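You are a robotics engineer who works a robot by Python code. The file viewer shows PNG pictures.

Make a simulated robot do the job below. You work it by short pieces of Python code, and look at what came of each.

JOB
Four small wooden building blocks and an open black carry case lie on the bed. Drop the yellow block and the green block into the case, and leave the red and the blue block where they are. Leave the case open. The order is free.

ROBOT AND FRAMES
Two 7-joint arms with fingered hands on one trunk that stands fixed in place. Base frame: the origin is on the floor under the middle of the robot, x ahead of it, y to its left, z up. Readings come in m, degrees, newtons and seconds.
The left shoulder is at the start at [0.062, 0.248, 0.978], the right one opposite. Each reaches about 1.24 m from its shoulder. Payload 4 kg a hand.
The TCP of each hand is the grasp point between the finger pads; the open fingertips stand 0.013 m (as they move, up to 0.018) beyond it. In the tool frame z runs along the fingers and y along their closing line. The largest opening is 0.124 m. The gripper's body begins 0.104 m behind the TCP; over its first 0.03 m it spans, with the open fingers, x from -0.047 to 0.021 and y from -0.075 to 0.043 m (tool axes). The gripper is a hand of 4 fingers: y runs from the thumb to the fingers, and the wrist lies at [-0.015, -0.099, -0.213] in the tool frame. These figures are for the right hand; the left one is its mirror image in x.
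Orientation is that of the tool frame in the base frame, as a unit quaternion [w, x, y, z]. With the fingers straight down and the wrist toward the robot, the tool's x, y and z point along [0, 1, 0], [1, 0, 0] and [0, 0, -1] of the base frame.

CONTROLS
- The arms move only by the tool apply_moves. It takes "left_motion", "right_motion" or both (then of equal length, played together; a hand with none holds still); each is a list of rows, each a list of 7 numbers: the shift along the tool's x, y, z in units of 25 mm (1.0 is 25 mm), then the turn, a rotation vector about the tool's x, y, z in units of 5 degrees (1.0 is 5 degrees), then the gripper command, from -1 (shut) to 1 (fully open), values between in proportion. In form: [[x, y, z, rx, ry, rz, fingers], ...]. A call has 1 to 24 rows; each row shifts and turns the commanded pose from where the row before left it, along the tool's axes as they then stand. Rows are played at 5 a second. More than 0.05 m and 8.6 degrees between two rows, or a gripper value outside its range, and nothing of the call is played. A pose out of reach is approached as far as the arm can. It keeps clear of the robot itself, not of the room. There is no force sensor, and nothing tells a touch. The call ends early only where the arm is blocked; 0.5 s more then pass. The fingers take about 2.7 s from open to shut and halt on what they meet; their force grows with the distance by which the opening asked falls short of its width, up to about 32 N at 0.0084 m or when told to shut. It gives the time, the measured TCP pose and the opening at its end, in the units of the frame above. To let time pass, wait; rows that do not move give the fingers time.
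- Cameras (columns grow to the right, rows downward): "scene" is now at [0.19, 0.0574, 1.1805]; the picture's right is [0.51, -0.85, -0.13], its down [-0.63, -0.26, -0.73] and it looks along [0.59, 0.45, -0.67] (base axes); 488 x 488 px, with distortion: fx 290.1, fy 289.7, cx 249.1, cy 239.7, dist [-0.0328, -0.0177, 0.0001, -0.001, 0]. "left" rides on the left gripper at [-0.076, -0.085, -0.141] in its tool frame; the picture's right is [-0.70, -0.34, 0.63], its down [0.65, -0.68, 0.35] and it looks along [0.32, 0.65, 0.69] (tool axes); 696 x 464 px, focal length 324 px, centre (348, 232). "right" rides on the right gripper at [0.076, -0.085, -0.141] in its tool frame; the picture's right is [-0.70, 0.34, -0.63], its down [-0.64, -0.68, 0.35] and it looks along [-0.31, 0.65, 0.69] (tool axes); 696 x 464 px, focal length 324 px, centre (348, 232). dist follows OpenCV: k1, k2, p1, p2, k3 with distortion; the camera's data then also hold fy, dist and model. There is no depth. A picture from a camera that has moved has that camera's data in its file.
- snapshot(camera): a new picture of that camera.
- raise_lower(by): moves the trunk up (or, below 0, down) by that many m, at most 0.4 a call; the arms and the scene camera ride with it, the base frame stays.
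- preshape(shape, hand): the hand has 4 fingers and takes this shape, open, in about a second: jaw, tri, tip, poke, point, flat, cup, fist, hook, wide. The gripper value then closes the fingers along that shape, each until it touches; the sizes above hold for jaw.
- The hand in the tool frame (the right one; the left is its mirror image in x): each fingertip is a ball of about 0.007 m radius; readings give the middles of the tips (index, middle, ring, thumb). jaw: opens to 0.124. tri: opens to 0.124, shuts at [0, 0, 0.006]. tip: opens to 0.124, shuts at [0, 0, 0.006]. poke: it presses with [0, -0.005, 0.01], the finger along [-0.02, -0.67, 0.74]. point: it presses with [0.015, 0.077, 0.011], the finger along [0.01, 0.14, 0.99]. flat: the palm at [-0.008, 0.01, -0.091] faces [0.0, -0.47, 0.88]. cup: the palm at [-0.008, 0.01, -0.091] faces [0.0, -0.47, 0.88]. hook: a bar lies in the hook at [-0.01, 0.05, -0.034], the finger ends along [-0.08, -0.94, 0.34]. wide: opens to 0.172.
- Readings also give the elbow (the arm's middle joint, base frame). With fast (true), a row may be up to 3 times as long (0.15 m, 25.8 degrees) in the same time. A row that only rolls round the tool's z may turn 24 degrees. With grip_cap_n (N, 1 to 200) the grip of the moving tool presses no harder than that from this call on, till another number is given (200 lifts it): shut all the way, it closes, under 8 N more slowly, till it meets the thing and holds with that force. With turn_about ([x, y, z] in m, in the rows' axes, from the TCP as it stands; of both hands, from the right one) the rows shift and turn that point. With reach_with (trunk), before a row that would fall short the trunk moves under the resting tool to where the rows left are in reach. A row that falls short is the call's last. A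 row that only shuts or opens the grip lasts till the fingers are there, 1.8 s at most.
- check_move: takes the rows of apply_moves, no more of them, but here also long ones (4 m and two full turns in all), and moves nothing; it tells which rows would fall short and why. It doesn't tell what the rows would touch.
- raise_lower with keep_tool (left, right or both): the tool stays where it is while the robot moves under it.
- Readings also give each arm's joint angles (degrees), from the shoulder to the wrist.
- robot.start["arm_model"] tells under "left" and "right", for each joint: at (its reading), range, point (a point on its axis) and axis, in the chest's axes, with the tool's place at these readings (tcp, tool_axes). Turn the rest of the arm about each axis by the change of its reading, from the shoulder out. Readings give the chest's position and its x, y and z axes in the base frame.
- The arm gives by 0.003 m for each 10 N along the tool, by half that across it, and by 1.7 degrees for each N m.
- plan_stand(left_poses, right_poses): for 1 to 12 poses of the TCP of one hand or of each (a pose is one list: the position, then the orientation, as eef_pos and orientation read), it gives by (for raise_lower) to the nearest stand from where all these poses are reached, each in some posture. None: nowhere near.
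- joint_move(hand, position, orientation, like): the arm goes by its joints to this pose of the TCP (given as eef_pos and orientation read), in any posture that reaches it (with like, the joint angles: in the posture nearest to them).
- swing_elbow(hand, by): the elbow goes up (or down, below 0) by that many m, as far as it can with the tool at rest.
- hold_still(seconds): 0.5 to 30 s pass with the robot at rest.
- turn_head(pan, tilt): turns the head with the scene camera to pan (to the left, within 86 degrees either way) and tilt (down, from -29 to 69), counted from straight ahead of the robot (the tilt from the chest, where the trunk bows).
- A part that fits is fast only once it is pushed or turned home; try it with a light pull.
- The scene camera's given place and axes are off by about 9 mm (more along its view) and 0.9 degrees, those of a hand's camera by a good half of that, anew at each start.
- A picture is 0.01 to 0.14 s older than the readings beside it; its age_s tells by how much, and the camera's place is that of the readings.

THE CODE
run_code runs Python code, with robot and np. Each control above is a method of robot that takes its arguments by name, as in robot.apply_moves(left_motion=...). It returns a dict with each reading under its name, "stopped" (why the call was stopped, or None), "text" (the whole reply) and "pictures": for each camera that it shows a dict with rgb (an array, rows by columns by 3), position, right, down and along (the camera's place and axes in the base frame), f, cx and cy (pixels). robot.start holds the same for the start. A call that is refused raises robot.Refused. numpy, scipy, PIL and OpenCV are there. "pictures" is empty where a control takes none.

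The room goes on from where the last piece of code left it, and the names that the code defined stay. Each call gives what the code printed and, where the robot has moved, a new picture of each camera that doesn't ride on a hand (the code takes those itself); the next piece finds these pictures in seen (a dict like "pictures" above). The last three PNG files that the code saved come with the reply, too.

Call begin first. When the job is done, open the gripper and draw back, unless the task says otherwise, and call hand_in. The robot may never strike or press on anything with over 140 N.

Request:
begin()

```text
The code runs in /workdir/runs/start0.
time: 0.0
left_eef_pos: [0.5618, 0.672, 0.8145]
left_orientation: [-0.001, 0.707, 0.707, -0.001]
left_width: 0.1237
left_shape: jaw
left_fingertips: [[-0.0068, 0.0686, 0.0058], [0.0093, 0.0686, 0.0045], [0.026, 0.07, -0.0002], [-0.0003, -0.0685, 0.0015]]
left_joint angles: [13.5, 59.1, 35.2, 116.2, 65.4, -94.1, 6.4]
left_elbow: [0.0871, 0.7025, 0.7318]
right_eef_pos: [0.6318, 0.0168, 0.8063]
right_orientation: [0.0, 0.707, 0.707, -0.002]
right_width: 0.1239
right_shape: jaw
right_fingertips: [[0.0079, 0.069, 0.0047], [-0.0089, 0.0689, 0.0053], [-0.0258, 0.0695, 0.0004], [-0.0009, -0.0692, 0.0004]]
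right_joint angles: [79.4, 22.6, -57.8, 124.7, 39.5, -115.5, 72.8]
right_elbow: [0.5144, -0.4178, 0.7884]
trunk travel left (down, up): [-0.15, 0.328]
chest position: [0.0269, 0.0033, 0.9869]
chest axes: [[0.9662, -0.0009, -0.2577], [0.0, 1.0, -0.0034], [0.2577, 0.0033, 0.9662]]
head pan, tilt: [31.6, 29.4]
at 0 s; pictures: scene
```

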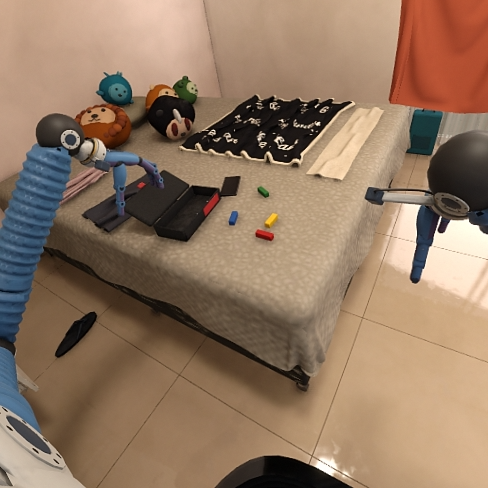

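```python
import numpy as np, cv2
from PIL import Image
print(robot.start.keys())
for k,v in robot.start.items():
    if k not in('pictures','text'): print(k,v)
p=robot.start['pictures']['scene']
print({k:v for k,v in p.items() if k!='rgb'})
def save(img,name,scale=1,crop=None):
    im=Image.fromarray(img)
    if crop: im=im.crop(crop)
    if scale!=1: im=im.resize((int(im.width*scale),int(im.height*scale)),Image.LANCZOS)
    im.save(name)
save(p['rgb'],'s0.png',5,(70,140,300,270))
L=robot.snapshot(camera='left'); R=robot.snapshot(camera='right')
print(L.keys())
for r,n in((L,'left'),(R,'right')):
    q=r['pictures'][n]; print({k:v for k,v in q.items() if k!='rgb'}); save(q['rgb'],n+'.png',1.5)
```

```text
dict_keys(['stopped', 'text', 'time', 'left_eef_pos', 'left_orientation', 'left_width', 'left_shape', 'left_fingertips', 'left_joint angles', 'left_elbow', 'right_eef_pos', 'right_orientation', 'right_width', 'right_shape', 'right_fingertips', 'right_joint angles', 'right_elbow', 'trunk travel left (down, up)', 'chest position', 'chest axes', 'head pan, tilt', 'pictures', 'arm_model'])
stopped None
time 0.0
left_eef_pos [0.5618, 0.672, 0.8145]
left_orientation [-0.001, 0.707, 0.707, -0.001]
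left_width 0.1237
left_shape jaw
left_fingertips [[-0.0068, 0.0686, 0.0058], [0.0093, 0.0686, 0.0045], [0.026, 0.07, -0.0002], [-0.0003, -0.0685, 0.0015]]
left_joint angles [13.5, 59.1, 35.2, 116.2, 65.4, -94.1, 6.4]
left_elbow [0.0871, 0.7025, 0.7318]
right_eef_pos [0.6318, 0.0168, 0.8063]
right_orientation [0.0, 0.707, 0.707, -0.002]
right_width 0.1239
right_shape jaw
right_fingertips [[0.0079, 0.069, 0.0047], [-0.0089, 0.0689, 0.0053], [-0.0258, 0.0695, 0.0004], [-0.0009, -0.0692, 0.0004]]
right_joint angles [79.4, 22.6, -57.8, 124.7, 39.5, -115.5, 72.8]
right_elbow [0.5144, -0.4178, 0.7884]
trunk travel left (down, up) [-0.15, 0.328]
chest position [0.0269, 0.0033, 0.9869]
chest axes [[0.9662, -0.0009, -0.2577], [0.0, 1.0, -0.0034], [0.2577, 0.0033, 0.9662]]
head pan, tilt [31.6, 29.4]
arm_model {'left': {'at': [13.51, 59.08, 35.21, 116.18, 65.35, -94.07, 6.39], 'range': [[-66.0, 170.0], [-23.0, 147.0], [-147.0, 147.0], [2.0, 144.0], [-164.0, 164.0], [-115.0, 115.0], [-172.0, 172.0]], 'point': [[0.0348, 0.1594, 0.0016], [0.0347, 0.2447, 0.0019], [0.0537, 0.3788, -0.0755], [0.1227, 0.7025, -0.2315], [0.2225, 0.7178, -0.11], [0.4028, 0.6803, 0.1594], [0.4462, 0.6806, 0.1257]], 'axis': [[0.0009, -1.0, -0.0033], [0.9712, 0.0001, 0.2382], [-0.1217, -0.8596, 0.4963], [0.7273, -0.4175, -0.5448], [-0.5525, 0.1149, -0.8256], [-0.0668, -0.9934, -0.0935], [-0.7895, -0.0047, 0.6137]], 'slides': [False, False, False, False, False, False, False], 'tcp': [0.5541, 0.6665, -0.0206], 'tool_axes': [[-0.0015, 1.0, 0.0056], [0.9653, 0.0, 0.2612], [0.2612, 0.0058, -0.9653]]}, 'right': {'at': [79.43, 22.55, -57.84, 124.67, 39.45, -115.47, 72.77], 'range': [[-66.0, 170.0], [-23.0, 147.0], [-147.0, 147.0], [2.0, 144.0], [-164.0, 164.0], [-115.0, 115.0], [-172.0, 172.0]], 'point': [[0.0351, -0.1661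, 0.0005], [0.0352, -0.2514, 0.0002], [0.177, -0.311, -0.0257], [0.523, -0.4216, -0.0692], [0.5318, -0.2848, 0.0093], [0.4741, -0.0043, 0.1659], [0.5175, -0.0041, 0.1321]], 'axis': [[0.0009, -1.0, -0.0033], [-0.1788, 0.0031, -0.9839], [0.909, -0.3822, -0.1664], [-0.049, -0.4945, 0.8678], [-0.1767, 0.8594, 0.4797], [0.5868, -0.2993, 0.7524], [0.7894, 0.0046, -0.6139]], 'slides': [False, False, False, False, False, False, False], 'tcp': [0.6254, 0.0119, -0.014], 'tool_axes': [[-0.0016, 1.0, 0.0054], [0.9653, 0.0001, 0.261], [0.261, 0.0056, -0.9653]]}}
{'position': array([0.19  , 0.0574, 1.1805]), 'right': array([ 0.5064, -0.8521, -0.1322]), 'down': array([-0.6287, -0.2599, -0.7329]), 'along': array([ 0.5902,  0.4543, -0.6673]), 'f': 290.1, 'cx': 249.1, 'cy': 239.7, 'fy': 289.7, 'dist': array([-0.0328, -0.0177,  0.0001, -0.001 ,  0.    ]), 'model': 'radial', 'age_s': 0.12}
dict_keys(['stopped', 'text', 'taken', 'pictures'])
{'position': array([0.4759, 0.5958, 0.9568]), 'right': array([-0.339 , -0.6975, -0.6313]), 'down': array([-0.6823,  0.6443, -0.3454]), 'along': array([ 0.6477,  0.3137, -0.6943]), 'f': 324.1, 'cx': 348.0, 'cy': 232.0, 'age_s': 0.119}
{'position': array([0.55  , 0.0948, 0.9475]), 'right': array([ 0.338 , -0.6953,  0.6344]), 'down': array([-0.6833, -0.6448, -0.3425]), 'along': array([ 0.6472, -0.3177, -0.6931]), 'f': 324.1, 'cx': 348.0, 'cy': 232.0, 'age_s': 0.105}
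at 0 s; pictures: s0.png, left.png, right.png
```

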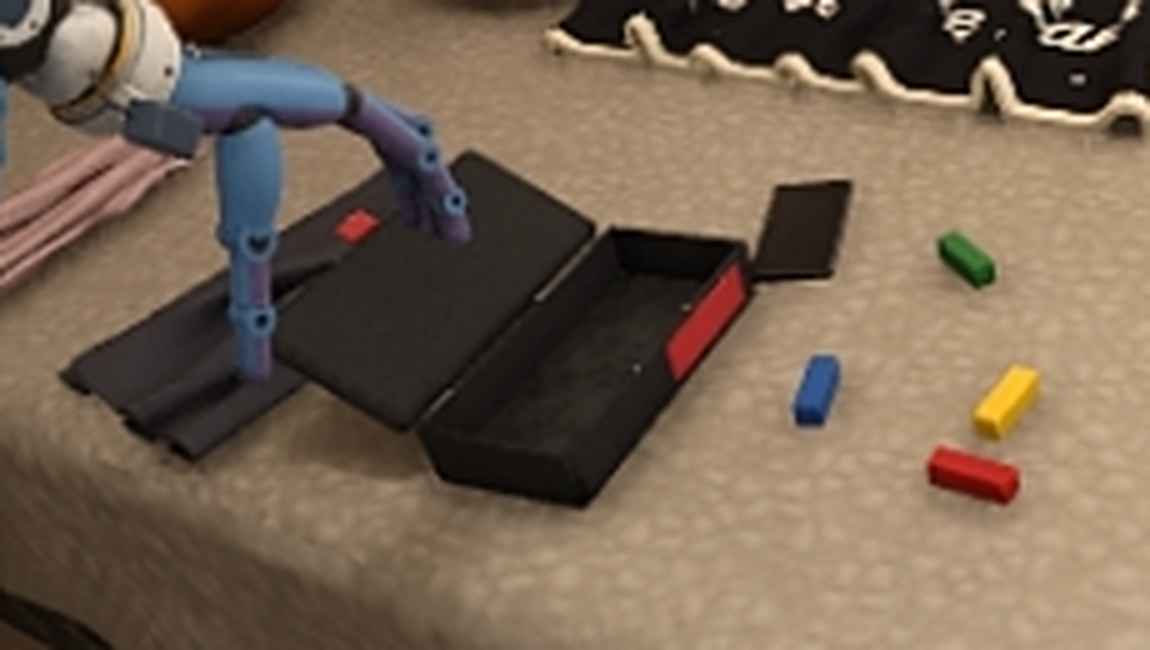

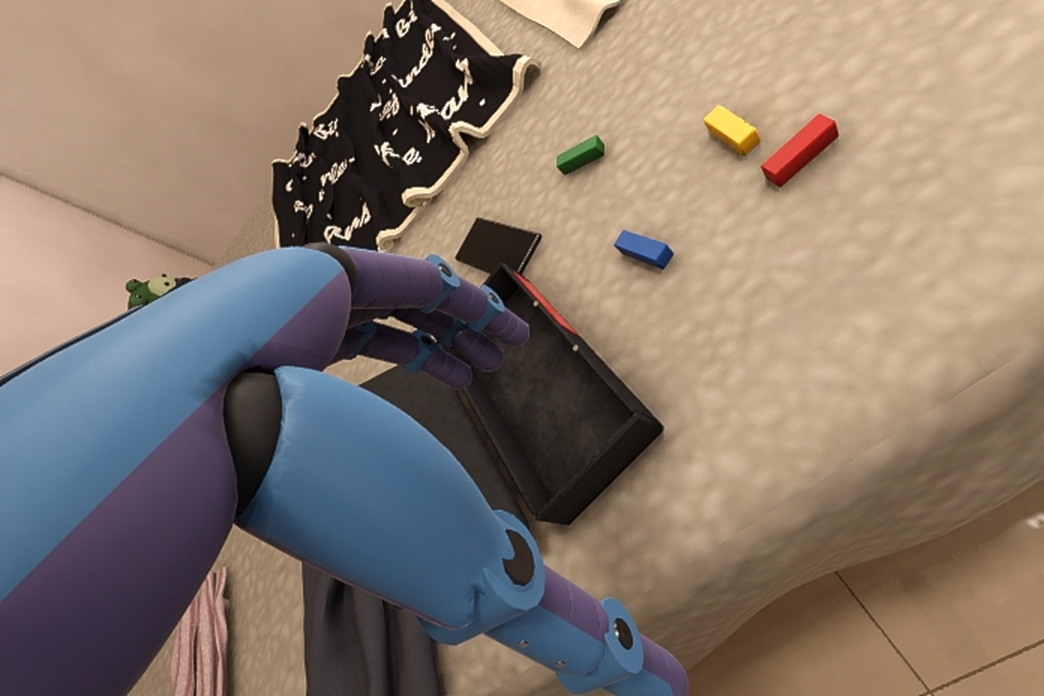

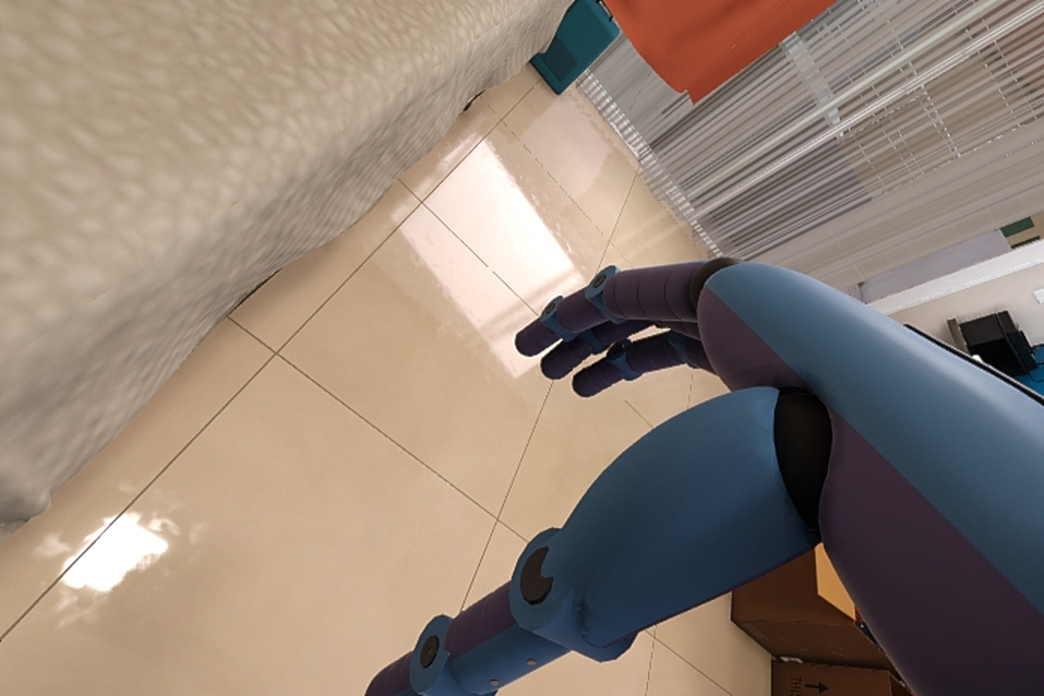

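```python
from scipy.spatial.transform import Rotation as Rot
def ray(p,u,v):
    if 'dist' in p and p['dist'] is not None:
        K=np.array([[p['f'],0,p['cx']],[0,p.get('fy',p['f']),p['cy']],[0,0,1.]])
        x,y=cv2.undistortPoints(np.array([[[u,v]]],float),K,np.array(p['dist'],float))[0,0]
    else: x,y=(u-p['cx'])/p['f'],(v-p['cy'])/p['f']
    d=x*np.array(p['right'])+y*np.array(p['down'])+np.array(p['along'])
    return np.array(p['position']),d/np.linalg.norm(d)
def tri(rs):
    A=np.zeros((3,3));b=np.zeros(3)
    for o,d in rs:
        M=np.eye(3)-np.outer(d,d);A+=M;b+=M@o
    x=np.linalg.solve(A,b)
    return x,[float(np.linalg.norm(np.cross(x-o,d))) for o,d in rs]
def onz(p,u,v,z):
    o,d=ray(p,u,v);return o+d*(z-o[2])/d[2]
def proj(p,X):
    X=np.array(X)-p['position'];x,y,z=X@p['right'],X@p['down'],X@p['along']
    x/=z;y/=z
    if 'dist' in p:
        k1,k2,p1,p2,k3=p['dist'];r=x*x+y*y;s=1+k1*r+k2*r*r
        x,y=x*s+2*p1*x*y+p2*(r+2*x*x),y*s+p1*(r+2*y*y)+2*p2*x*y
    return np.array([p['cx']+p['f']*x,p['cy']+p.get('fy',p['f'])*y])
def mask(img,c):
    h=cv2.cvtColor(img,cv2.COLOR_RGB2HSV).astype(int);H,S,V=h[...,0],h[...,1],h[...,2]
    if c=='y': return (H>17)&(H<35)&(S>160)&(V>90)
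    if c=='g': return (H>45)&(H<85)&(S>90)&(V>25)
    if c=='b': return (H>102)&(H<125)&(S>140)&(V>40)
    if c=='r': return ((H<6)|(H>170))&(S>150)&(V>60)
def blob(img,c,near,rad=40):
    m=mask(img,c).astype(np.uint8);n,l,st,ce=cv2.connectedComponentsWithStats(m)
    c_=[i for i in range(1,n) if np.linalg.norm(ce[i]-near)<rad]
    i=max(c_,key=lambda i:st[i,4]);return ce[i],l==i
np.set_printoptions(precision=4,suppress=True)
S0=robot.start['pictures']['scene'];L0=L['pictures']['left']
for c,a,b in(('y',(271,220),(488,86)),('g',(263,192),(387,103)),('b',(233,218),(429,166)),('r',(264,235),(533,100))):
    ca,_=blob(S0['rgb'],c,a,10);cb,_=blob(L0['rgb'],c,b,15)
    print(c,ca,cb,tri([ray(S0,*ca),ray(L0,*cb)]))
def s(u,v):return (70+u/5-.4,140+v/5-.4)
def l(u,v):return (u/1.5-.17,v/1.5-.17)
for n,a,b in(('near right top',(583,452),(641,414)),('near left top',(420,430),(534,516)),('near right bottom',(584,507),(664,428)),('far right top',(745,242),(505,265)),('phone',(851,182),(478,218))):
    print(n,tri([ray(S0,*s(*a)),ray(L0,*l(*b))]))
```

```text
y [270.8636 220.3455] [491.8173  91.6447] (array([0.8582, 0.463 , 0.5566]), [0.0017266602064434332, 0.0017266602064435275])
g [263.1458 191.375 ] [386.7241 102.6631] (array([1.0163, 0.5787, 0.5581]), [0.008428696081181214, 0.008428696081181334])
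b [232.9811 217.7925] [437.0821 170.3731] (array([0.8185, 0.5954, 0.5562]), [0.0007132856697946889, 0.0007132856697945463])
r [264.3462 234.5923] [533.2295  99.5475] (array([0.786, 0.447, 0.561]), [0.005695927771566206, 0.005695927771566439])
near right top (array([0.6786, 0.6927, 0.5783]), [0.0026629825928213037, 0.0026629825928211766])
near left top (array([0.6667, 0.8421, 0.5639]), [0.0007798415319296104, 0.0007798415319295308])
near right bottom (array([0.6681, 0.6923, 0.5411]), [0.001956076709639527, 0.0019560767096397096])
far right top (array([0.9342, 0.7313, 0.5885]), [0.005284478949179304, 0.005284478949179244])
phone (array([1.1017, 0.7445, 0.5501]), [0.009564358719921543, 0.009564358719921244])
at 0 s; pictures: none, as the robot has not moved
```

```python
cur=dict(robot.start)
def q2R(q): return Rot.from_quat([q[1],q[2],q[3],q[0]])
def R2q(R):
    x,y,z,w=R.as_quat();return [w,x,y,z]
def pose(h='left'): return np.array(cur[h+'_eef_pos']),q2R(cur[h+'_orientation'])
G={'left':1.0,'right':1.0}
def rows_to(p0,R0,p1,R1,g,step=0.03,ang=6.):
    d=np.array(p1)-p0;rv=(R0.inv()*R1).as_rotvec()
    n=int(max(1,np.ceil(np.linalg.norm(d)/step),np.ceil(np.degrees(np.linalg.norm(rv))/ang)))
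    rows=[];Rk=R0
    for i in range(n):
        rows.append([*map(float,Rk.inv().apply(d/n)/0.025),*map(float,np.degrees(rv/n)/5),float(g)])
        Rk=Rk*Rot.from_rotvec(rv/n)
    return rows
def upd(r):
    for k,v in r.items():
        if k!='pictures':cur[k]=v
    return r
def play(rows,h='left',**kw):
    for i in range(0,len(rows),24):
        r=upd(robot.apply_moves(**{h+'_motion':rows[i:i+24]},**kw))
        if r['stopped']: print('STOPPED',r['stopped']);break
    return r
def go(p1,R1=None,h='left',g=None,step=0.03,ang=6.,**kw):
    p0,R0=pose(h)
    if R1 is None:R1=R0
    if g is not None:G[h]=g
    r=play(rows_to(p0,R0,p1,R1,G[h],step,ang),h,**kw)
    p,R=pose(h);print('at',p,'err',p-np.array(p1),'ang',round(np.degrees((R.inv()*R1).magnitude()),2),'w',cur[h+'_width'],'elbow',cur[h+'_elbow'])
    return r
def chk(p1,R1,h='left'):
    p0,R0=pose(h);rows=rows_to(p0,R0,p1,R1,G[h],0.049,8.5)
    print(robot.check_move(**{h+'_motion':rows})['text'])
R_down=Rot.from_matrix(np.array([[0,1,0],[1,0,0],[0,0,-1.]]).T)
def Rd(yaw,pitch=0,roll=0):
    # yaw of tool y about base z; pitch>0: fingers point forward (toward tool y)
    return Rot.from_euler('z',yaw,degrees=True)*Rot.from_euler('y',-pitch,degrees=True)*Rot.from_euler('x',roll,degrees=True)*R_down
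def snap(n='left',name=None,scale=1.5):
    q=robot.snapshot(camera=n)['pictures'][n]
    if name: save(q['rgb'],name,scale)
    return q
r=go([0.70,0.53,0.80],Rd(0))
print(r['text'])
L1=snap('left','l1.png')
```

```text
at [0.6982 0.5304 0.8003] err [-0.0018  0.0004  0.0003] ang 0.27 w 0.1237 elbow [0.2174, 0.694, 0.7631]
time: 1.9
left_eef_pos: [0.6982, 0.5304, 0.8003]
left_orientation: [-0.001, 0.708, 0.707, -0.002]
left_width: 0.1237
left_shape: jaw
left_fingertips: [[-0.0068, 0.0686, 0.0058], [0.0093, 0.0686, 0.0045], [0.026, 0.07, -0.0002], [-0.0003, -0.0685, 0.0015]]
left_joint angles: [42.7, 59.6, -4.2, 113.5, 56.9, -90.0, 22.1]
left_elbow: [0.2174, 0.694, 0.7631]
right_eef_pos: [0.6318, 0.0173, 0.8067]
right_orientation: [0.0, 0.707, 0.707, -0.002]
right_width: 0.1239
right_shape: jaw
right_fingertips: [[0.0079, 0.069, 0.0047], [-0.0089, 0.0689, 0.0053], [-0.0258, 0.0695, 0.0004], [-0.0009, -0.0692, 0.0004]]
right_joint angles: [79.5, 22.4, -57.9, 124.7, 39.5, -115.7, 72.8]
right_elbow: [0.5147, -0.4163, 0.7854]
left joints allow a turn about the tool's z of: [200.0, -140.0]
trunk travel left (down, up): [-0.15, 0.328]
chest position: [0.0288, 0.0024, 0.9867]
chest axes: [[0.9661, -0.0004, -0.258], [-0.0004, 1.0, -0.0029], [0.258, 0.0029, 0.9661]]
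head pan, tilt: [31.6, 29.4]
at 2 s; pictures: scene, l1.png
```

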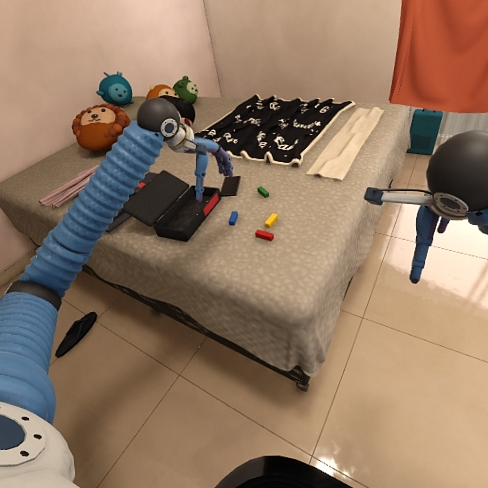

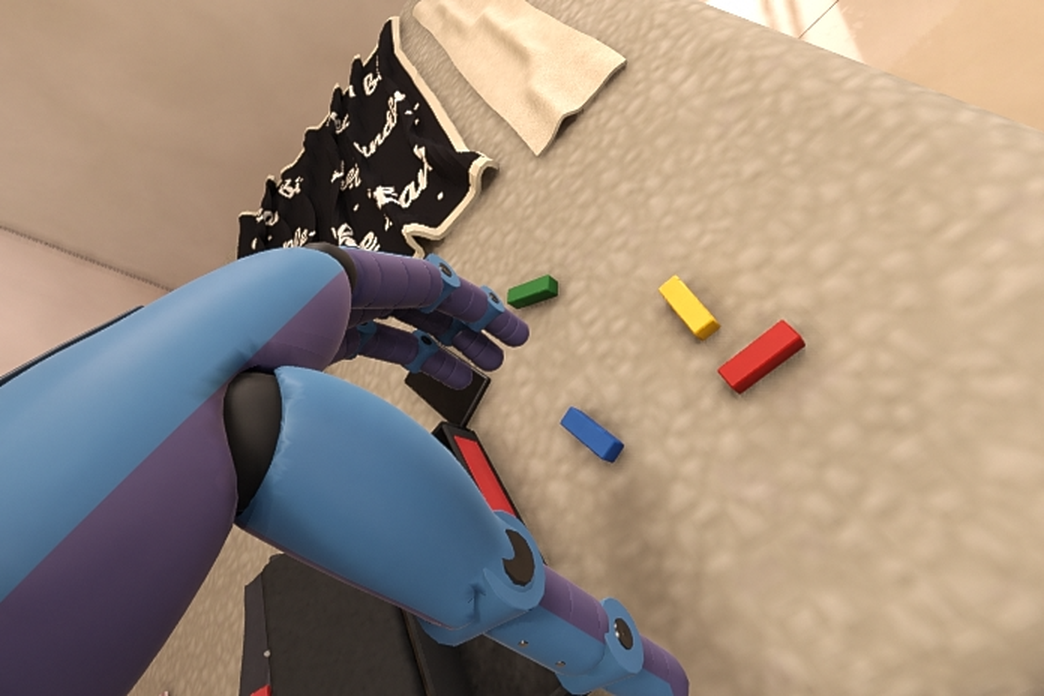

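```python
go([0.80,0.60,0.74],Rd(0))
L2=snap('left','l2.png')
go([0.88,0.52,0.72],Rd(0))
L3=snap('left','l3.png')
```

```text
at [0.8009 0.5988 0.7427] err [ 0.0009 -0.0012  0.0027] ang 0.24 w 0.1237 elbow [0.2672, 0.6677, 0.7498]
at [0.8798 0.5207 0.7193] err [-0.0002  0.0007 -0.0007] ang 0.14 w 0.1237 elbow [0.3503, 0.6087, 0.7315]
at 5 s; pictures: scene, l2.png, l3.png
```

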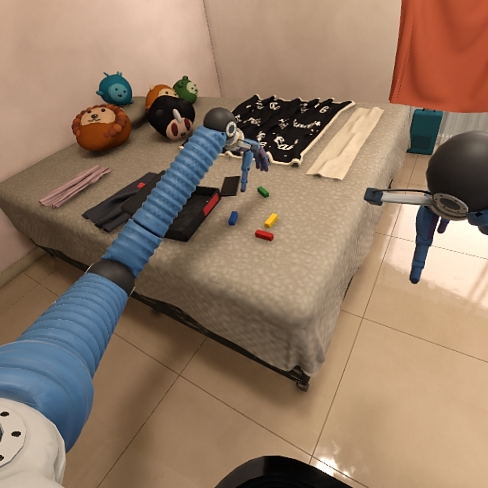

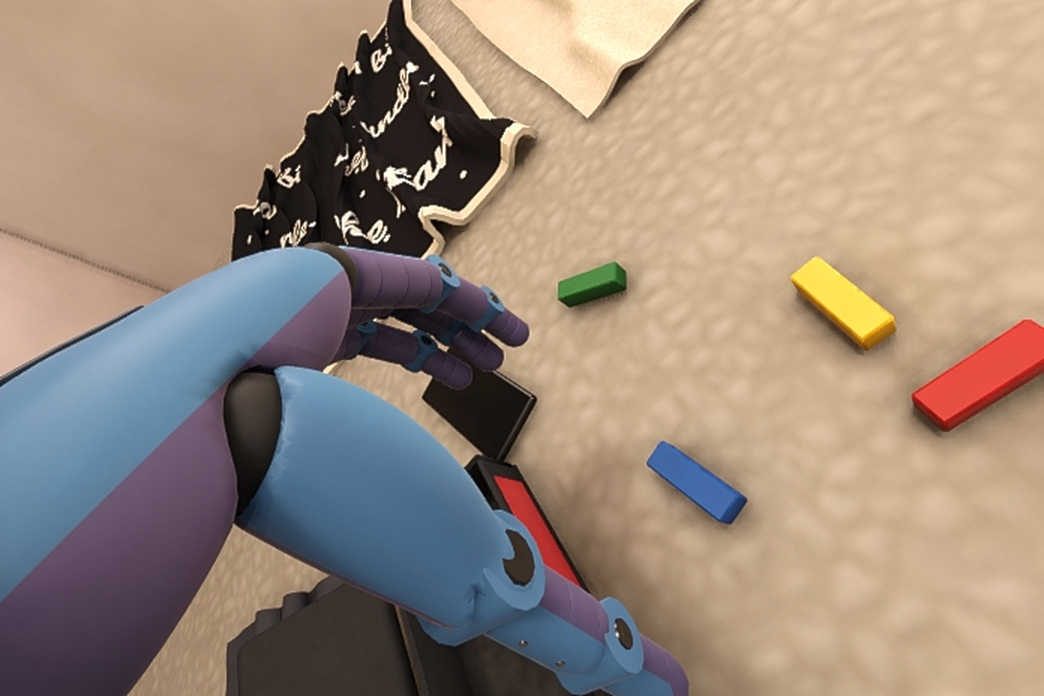

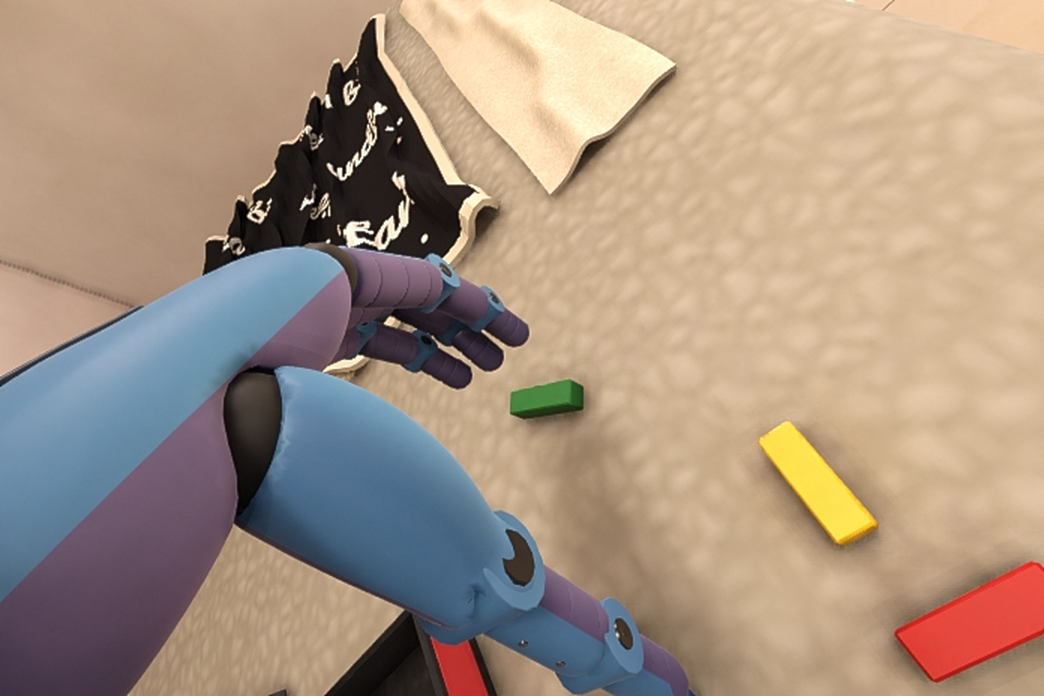

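```python
from scipy.optimize import least_squares
def mask(img,c):
    h=cv2.cvtColor(img,cv2.COLOR_RGB2HSV).astype(int);H,S,V=h[...,0],h[...,1],h[...,2]
    if c=='y': return (H>15)&(H<35)&(S>140)&(V>120)
    if c=='g': return (H>38)&(H<85)&(S>80)&(V>25)
    if c=='b': return (H>102)&(H<125)&(S>110)&(V>40)
    if c=='r': return ((H<7)|(H>170))&(S>140)&(V>60)
init={'y':[0.858,0.463,0.556,0],'g':[1.016,0.579,0.556,65],'b':[0.818,0.595,0.556,30],'r':[0.786,0.447,0.556,100]}
th=np.linspace(0,2*np.pi,24,endpoint=False);D=np.c_[np.cos(th),np.sin(th)]
def getobs(views,cols='ygbr'):
    obs=[]
    for i,p in enumerate(views):
        for c in cols:
            u=proj(p,init[c][:3])
            if not(0<u[0]<696 and 0<u[1]<464):continue
            try: ce,m=blob(p['rgb'],c,u,25)
            except Exception: continue
            ys,xs=np.nonzero(m)
            if xs.max()>=694 or ys.max()>=462 or xs.min()<2 or ys.min()<2:continue
            obs.append((i,c,(np.c_[xs,ys]@D.T).max(0)+0.4,m))
    return obs
def corners(b):
    x,y,z,yaw,Lx,W,H=b
    c=np.array([[i,j,k] for i in(-.5,.5) for j in(-.5,.5) for k in(-.5,.5)])*[Lx,W,H]
    return Rot.from_euler('z',yaw,degrees=True).apply(c)+[x,y,z]
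def corr(p,e):
    M=np.c_[p['right'],p['down'],p['along']];M2=M@Rot.from_rotvec(e[3:]).as_matrix()
    q=dict(p);q['position']=p['position']+M@e[:3];q['right'],q['down'],q['along']=M2.T;return q
def fit(views,obs):
    def res(x):
        e=x[:6];r=[e[:3]/0.004,e[3:]/0.007];vs=[corr(p,e) for p in views]
        for i,c,sup,m in obs:
            k='ygbr'.index(c);b=x[6+7*k:13+7*k]
            P=np.array([proj(vs[i],X) for X in corners(b)])
            r.append(((P@D.T).max(0)-sup)/1.5)
        return np.concatenate(r)
    x0=np.r_[np.zeros(6),np.concatenate([init[c]+[0.065,0.02,0.02] for c in 'ygbr'])]
    s=least_squares(res,x0,x_scale='jac',loss='soft_l1')
    print('rms',np.sqrt(np.mean(s.fun**2))*1.5,'e',s.x[:6])
    B={c:s.x[6+7*k:13+7*k] for k,c in enumerate('ygbr')}
    for c in B:print(c,B[c])
    return s.x[:6],B
views=[L0,L1,L2,L3];obs=getobs(views);print([(i,c,int(m.sum())) for i,c,_,m in obs])
E,B=fit(views,obs)
def draw(p,B,name,scale=2,extra=[]):
    im=cv2.resize(p['rgb'],None,fx=scale,fy=scale,interpolation=cv2.INTER_CUBIC)
    for b in B:
        P=(np.array([proj(p,X) for X in corners(b)])+.5)*scale-.5
        for i in range(8):
            for j in range(i):
                if bin(i^j).count('1')==1: cv2.line(im,tuple(map(int,P[i].round())),tuple(map(int,P[j].round())),(255,255,255),1)
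    for X in extra:
        cv2.circle(im,tuple(map(int,((proj(p,X)+.5)*scale-.5).round())),4,(0,255,255),1)
    Image.fromarray(im).save(name)
draw(corr(L2,E),B.values(),'f2.png')
```

```text
[(0, 'y', 611), (0, 'g', 423), (0, 'b', 464), (0, 'r', 1085), (1, 'y', 791), (1, 'g', 460), (1, 'b', 638), (1, 'r', 1288), (2, 'y', 1960), (2, 'g', 825), (2, 'b', 1439), (3, 'y', 2752), (3, 'g', 925)]
rms 0.5430712949998244 e [ 0.0001 -0.      0.0002 -0.0004  0.0133 -0.0023]
y [ 0.8592  0.4589  0.5684 -0.7873  0.06    0.0191  0.0122]
g [ 1.0109  0.5746  0.5666 59.1232  0.0576  0.0172  0.0164]
b [ 0.8231  0.5948  0.5656 20.155   0.0592  0.0172  0.0119]
r [ 0.7846  0.4437  0.5663 90.698   0.059   0.0175  0.0175]
at 5 s; pictures: f2.png
```

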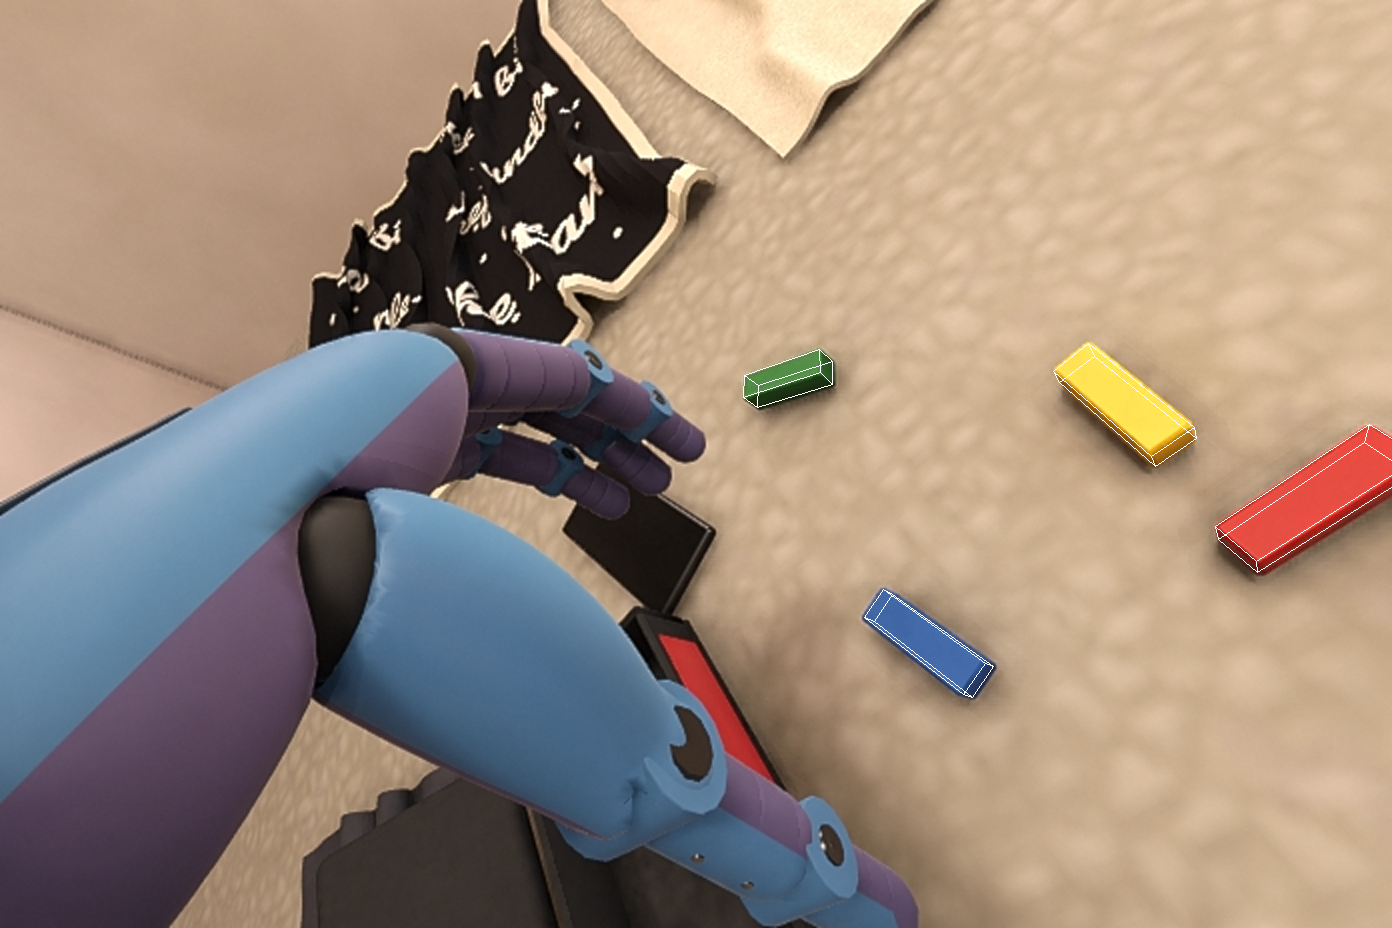

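```python
go([0.85,0.60,0.80],Rd(0))
go([0.76,0.80,0.80],Rd(0))
L4=snap('left','l4.png',2)
go([0.80,0.80,0.80],Rd(-45))
L5=snap('left','l5.png',2)
def P(p,R):return [*map(float,p),*map(float,R2q(R))]
print(robot.plan_stand(left_poses=[P([0.859,0.459,0.568],Rd(-90)),P([1.011,0.575,0.568],Rd(-31)),P([1.011,0.575,0.70],Rd(-31)),P([0.8,0.77,0.62],Rd(-80))])['text'])
```

```text
at [0.8508 0.6    0.8017] err [0.0008 0.     0.0017] ang 0.44 w 0.1237 elbow [0.3314, 0.6465, 0.7723]
at [0.7589 0.7994 0.799 ] err [-0.0011 -0.0006 -0.001 ] ang 0.3 w 0.1237 elbow [0.2353, 0.708, 0.8067]
at [0.8002 0.8001 0.7989] err [ 0.0002  0.0001 -0.0011] ang 0.32 w 0.1237 elbow [0.3406, 0.6701, 0.8469]
by: -0.1
at 11 s; pictures: scene, l4.png, l5.png
```

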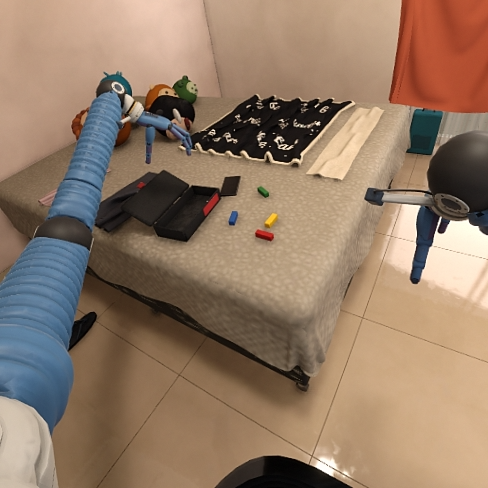

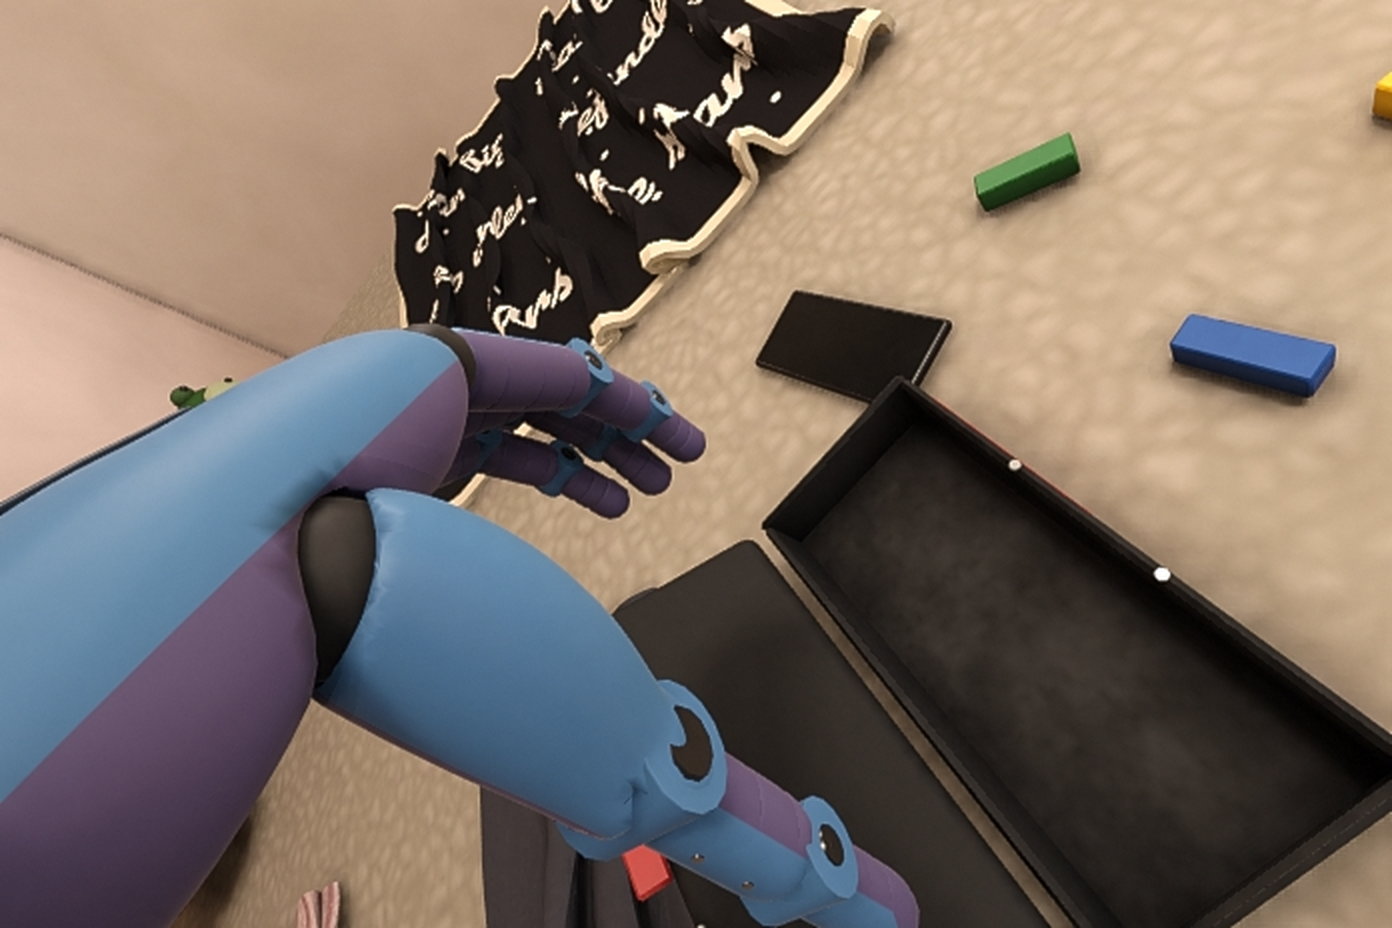

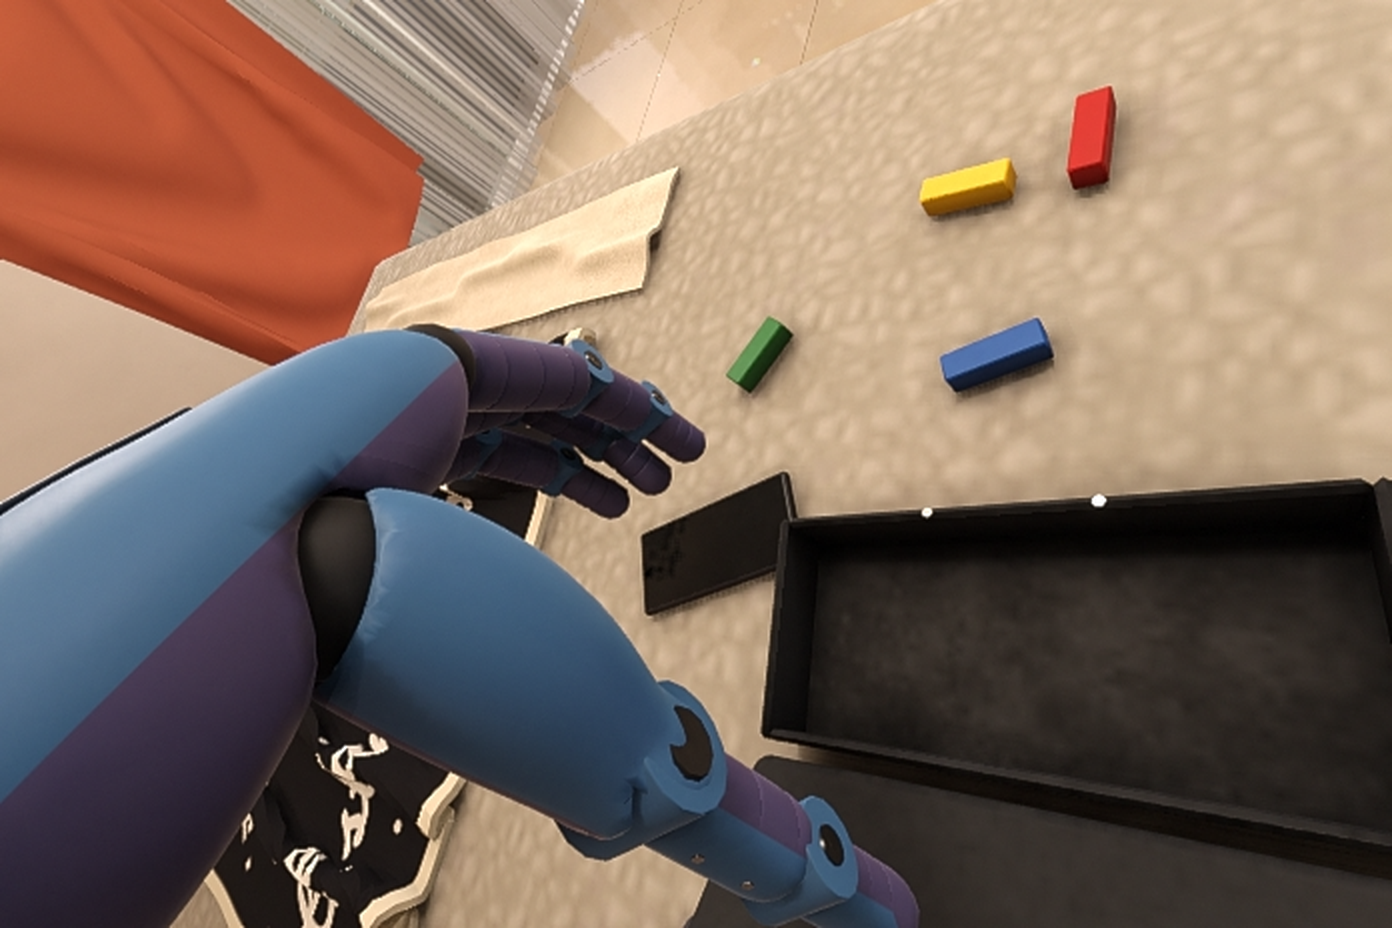

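```python
views=[L0,L1,L2,L3,L4,L5];obs=getobs(views);print([(i,c,int(m.sum())) for i,c,_,m in obs])
E,B=fit(views,obs)
c0,c4,c5=corr(L0,E),corr(L4,E),corr(L5,E)
h=lambda u,v:(u/2-.25,v/2-.25)
for n,a,b in(('magnet1',(1015,465),(927,513)),('magnet2',(1162,574),(1099,500)),('far right',(899,376),(783,519)),('far left',(762,526),(762,737)),('floor far right',(915,420),(819,553))):
    print(n,tri([ray(c4,*h(*a)),ray(c5,*h(*b))]))
print(tri([ray(c0,*l(576,348)),ray(c4,*h(1162,574)),ray(c5,*h(1099,500))]))
for z in (0.60,0.61):
    print(z,'near right',onz(c5,*h(1385,479),z),onz(c0,*l(641,414),z),'near left',onz(c0,*l(534,516),z))
print('tip proj',[proj(corr(L5,E),pose()[0]+pose()[1].apply(t))*2 for t in cur['left_fingertips']],[proj(L5,pose()[0]+pose()[1].apply(t))*2 for t in cur['left_fingertips']])
```

```text
[(0, 'y', 611), (0, 'g', 423), (0, 'b', 464), (0, 'r', 1085), (1, 'y', 791), (1, 'g', 460), (1, 'b', 638), (1, 'r', 1288), (2, 'y', 1960), (2, 'g', 825), (2, 'b', 1439), (3, 'y', 2752), (3, 'g', 925), (4, 'g', 999), (4, 'b', 1755), (5, 'y', 738), (5, 'g', 531), (5, 'b', 886), (5, 'r', 947)]
rms 0.5976297814924967 e [-0.0009 -0.002   0.0028  0.0023  0.0064  0.0035]
y [ 0.8636  0.4611  0.5692 -1.1525  0.0598  0.019   0.0124]
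g [ 1.0158  0.5762  0.5686 58.7609  0.0577  0.0171  0.0162]
b [ 0.8279  0.5965  0.5682 19.8222  0.058   0.0171  0.0129]
r [ 0.7882  0.4464  0.5682 90.3205  0.0586  0.0181  0.0162]
magnet1 (array([0.8375, 0.7118, 0.605 ]), [0.00024226641550855203, 0.0002422664155085599])
magnet2 (array([0.7562, 0.7005, 0.608 ]), [0.0002595512705514001, 0.00025955127055120737])
far right (array([0.9274, 0.7236, 0.6087]), [2.1673013037231224e-05, 2.1673013037307444e-05])
far left (array([0.9158, 0.8526, 0.5985]), [0.00029039724577228487, 0.0002903972457725952])
floor far right (array([0.9208, 0.7349, 0.5702]), [0.0003626990449098552, 0.0003626990449099494])
(array([0.7562, 0.7005, 0.6079]), [0.00020209336385454055, 0.00034505302435270296, 0.0001904819478967852])
0.6 near right [0.6636 0.684  0.6   ] [0.6662 0.6853 0.6   ] near left [0.6525 0.8163 0.6   ]
0.61 near right [0.6644 0.6875 0.61  ] [0.6609 0.6828 0.61  ] near left [0.6476 0.8101 0.61  ]
tip proj [array([682.0329, 446.7486]), array([647.6696, 475.8405]), array([605.4177, 499.1861]), array([869.8531, 909.0252])] [array([683.6543, 439.773 ]), array([649.6832, 468.4806]), array([607.9558, 491.4396]), array([864.2136, 889.416 ])]
at 11 s; pictures: none, as the robot has not moved
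```

```python
go([0.85,0.55,0.78],Rd(-80))
L6=snap('left')
go([0.8636,0.4611,0.68],Rd(-91))
L7=snap('left','l7.png')
for g in (0.2,-0.1,-0.4,-0.7,-0.2):
    G['left']=g;r=play([[0,0,0,0,0,0,g]]*2);print(g,cur['left_width'],cur['left_fingertips'])
L8=snap('left','l8.png')
print(r['text'])
```

```text
at [0.8508 0.5507 0.7807] err [0.0008 0.0007 0.0007] ang 0.46 w 0.1237 elbow [0.3962, 0.614, 0.8193]
at [0.8632 0.4615 0.6796] err [-0.0004  0.0004 -0.0004] ang 0.27 w 0.1237 elbow [0.4101, 0.574, 0.773]
0.2 0.0741 [[-0.0085, 0.0434, 0.0049], [0.0087, 0.0439, 0.0049], [0.0247, 0.0452, 0.0001], [-0.0001, -0.0445, 0.0057]]
-0.1 0.0552 [[-0.008, 0.0356, 0.0048], [0.0081, 0.0354, 0.0042], [0.0246, 0.0358, 0.0005], [0.0001, -0.0359, 0.0054]]
-0.4 0.0369 [[-0.0078, 0.0257, 0.0056], [0.0086, 0.026, 0.0051], [0.0247, 0.0271, 0.0001], [-0.0001, -0.0258, 0.0074]]
-0.7 0.0196 [[-0.0085, 0.016, 0.0048], [0.0082, 0.0158, 0.005], [0.0247, 0.0177, 0.0005], [-0.0002, -0.0167, 0.0067]]
-0.2 0.0502 [[-0.0085, 0.0317, 0.0044], [0.0084, 0.031, 0.0045], [0.025, 0.0328, 0.0006], [0.0009, -0.032, 0.0076]]
time: 22.3
left_eef_pos: [0.8631, 0.4617, 0.6799]
left_orientation: [0.0, 1.0, -0.008, -0.002]
left_width: 0.0502
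left_shape: jaw
left_fingertips: [[-0.0085, 0.0317, 0.0044], [0.0084, 0.031, 0.0045], [0.025, 0.0328, 0.0006], [0.0009, -0.032, 0.0076]]
left_joint angles: [69.6, 40.8, -29.5, 67.2, 88.0, -102.0, -75.1]
left_elbow: [0.4101, 0.574, 0.773]
right_eef_pos: [0.6317, 0.0168, 0.8061]
right_orientation: [0.0, 0.707, 0.707, -0.002]
right_width: 0.1239
right_shape: jaw
right_fingertips: [[0.0079, 0.069, 0.0047], [-0.0089, 0.0689, 0.0053], [-0.0258, 0.0695, 0.0004], [-0.0009, -0.0692, 0.0004]]
right_joint angles: [79.5, 22.4, -57.9, 124.8, 39.4, -115.8, 72.8]
right_elbow: [0.5166, -0.4195, 0.7881]
left joints allow a turn about the tool's z of: [100.0, -240.0]
trunk travel left (down, up): [-0.15, 0.328]
chest position: [0.0296, 0.0024, 0.9867]
chest axes: [[0.9658, -0.0006, -0.2594], [0.0, 1.0, -0.0024], [0.2594, 0.0023, 0.9658]]
head pan, tilt: [31.6, 29.4]
at 22 s; pictures: scene, l7.png, l8.png
```

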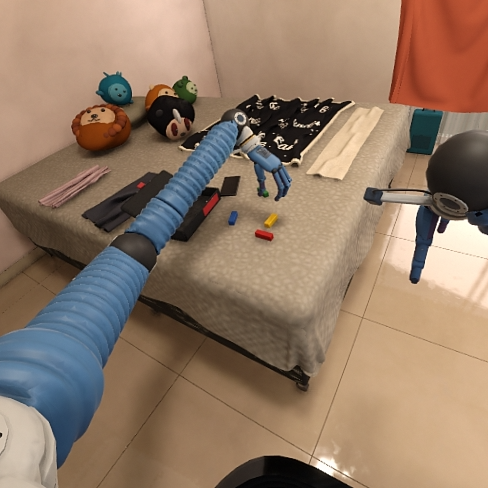

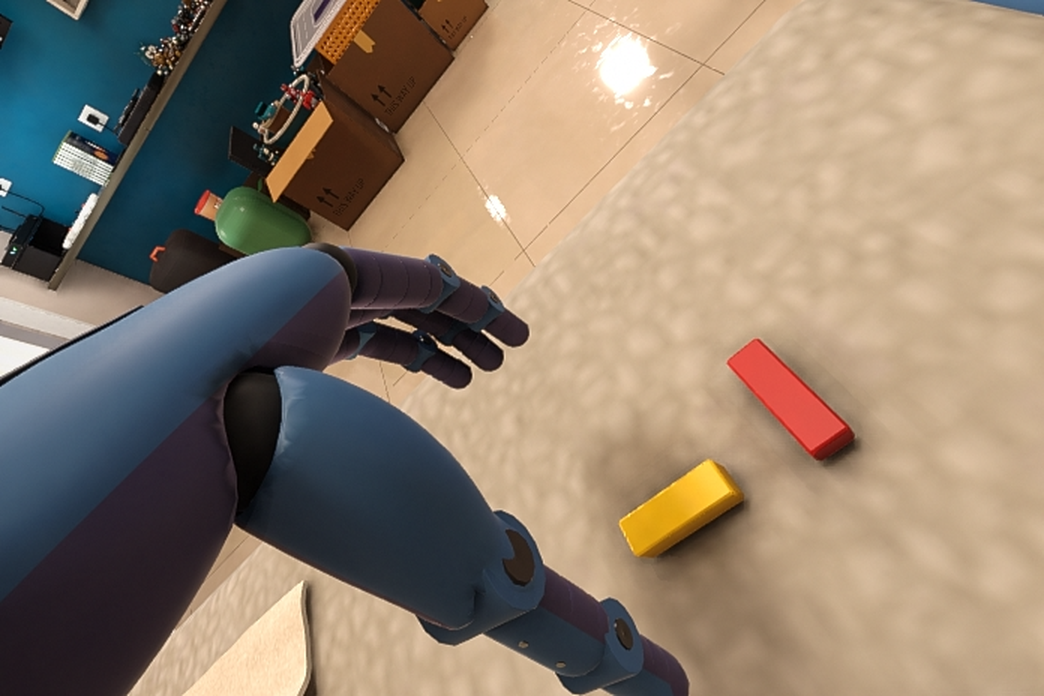

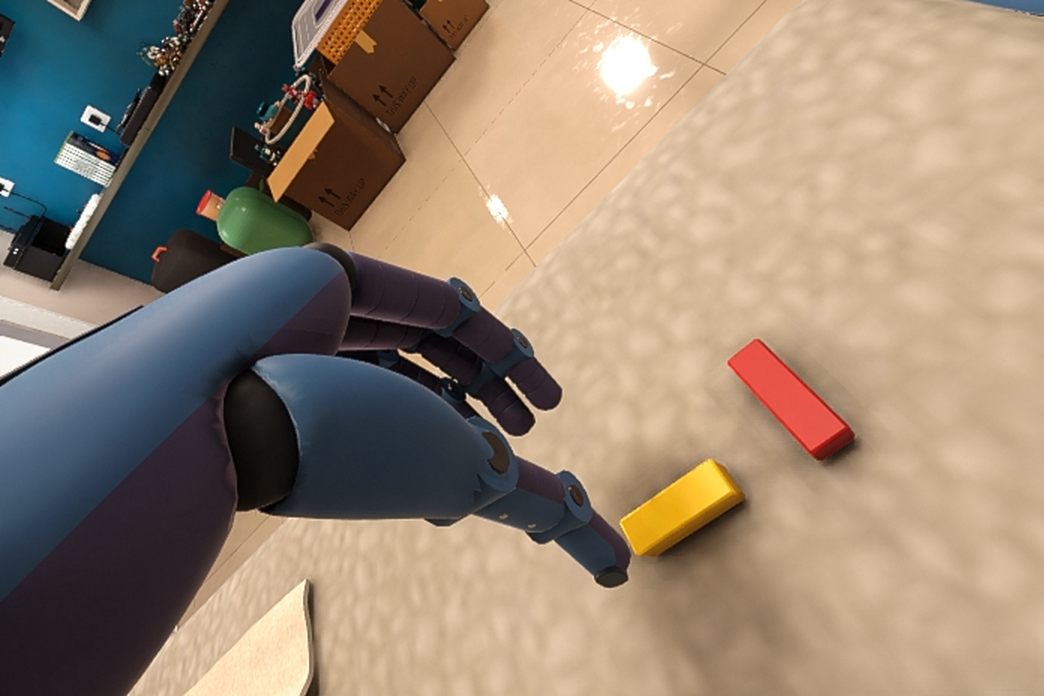

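```python
views=[L0,L1,L2,L3,L4,L5,L6,L7];obs=getobs(views);print([(i,c,int(m.sum())) for i,c,_,m in obs if i>5])
E,B=fit(views,obs)
y=B['y']
go([y[0],y[1],0.62],Rd(y[3]-90),step=0.015)
L9=snap('left')
p,R=pose()
draw(corr(L9,E),[B['y'],B['r']],'f9.png',2,[p+R.apply(t) for t in cur['left_fingertips']])
```

```text
[(6, 'y', 1075), (6, 'b', 1974), (6, 'r', 1186), (7, 'y', 2598), (7, 'r', 2785)]
rms 0.7189593450420495 e [-0.0028 -0.0004  0.0053  0.0018  0.0095  0.0052]
y [ 0.864   0.4636  0.5677 -1.1018  0.0599  0.0188  0.0126]
g [ 1.016   0.5783  0.5669 58.7252  0.0576  0.017   0.0162]
b [ 0.8281  0.5989  0.567  19.7874  0.0581  0.0175  0.0123]
r [ 0.7881  0.4493  0.5671 90.3842  0.0593  0.0186  0.0145]
at [0.8639 0.4637 0.6197] err [-0.0001  0.0001 -0.0003] ang 0.36 w 0.0502 elbow [0.4051, 0.5704, 0.7497]
at 24 s; pictures: scene, f9.png
```

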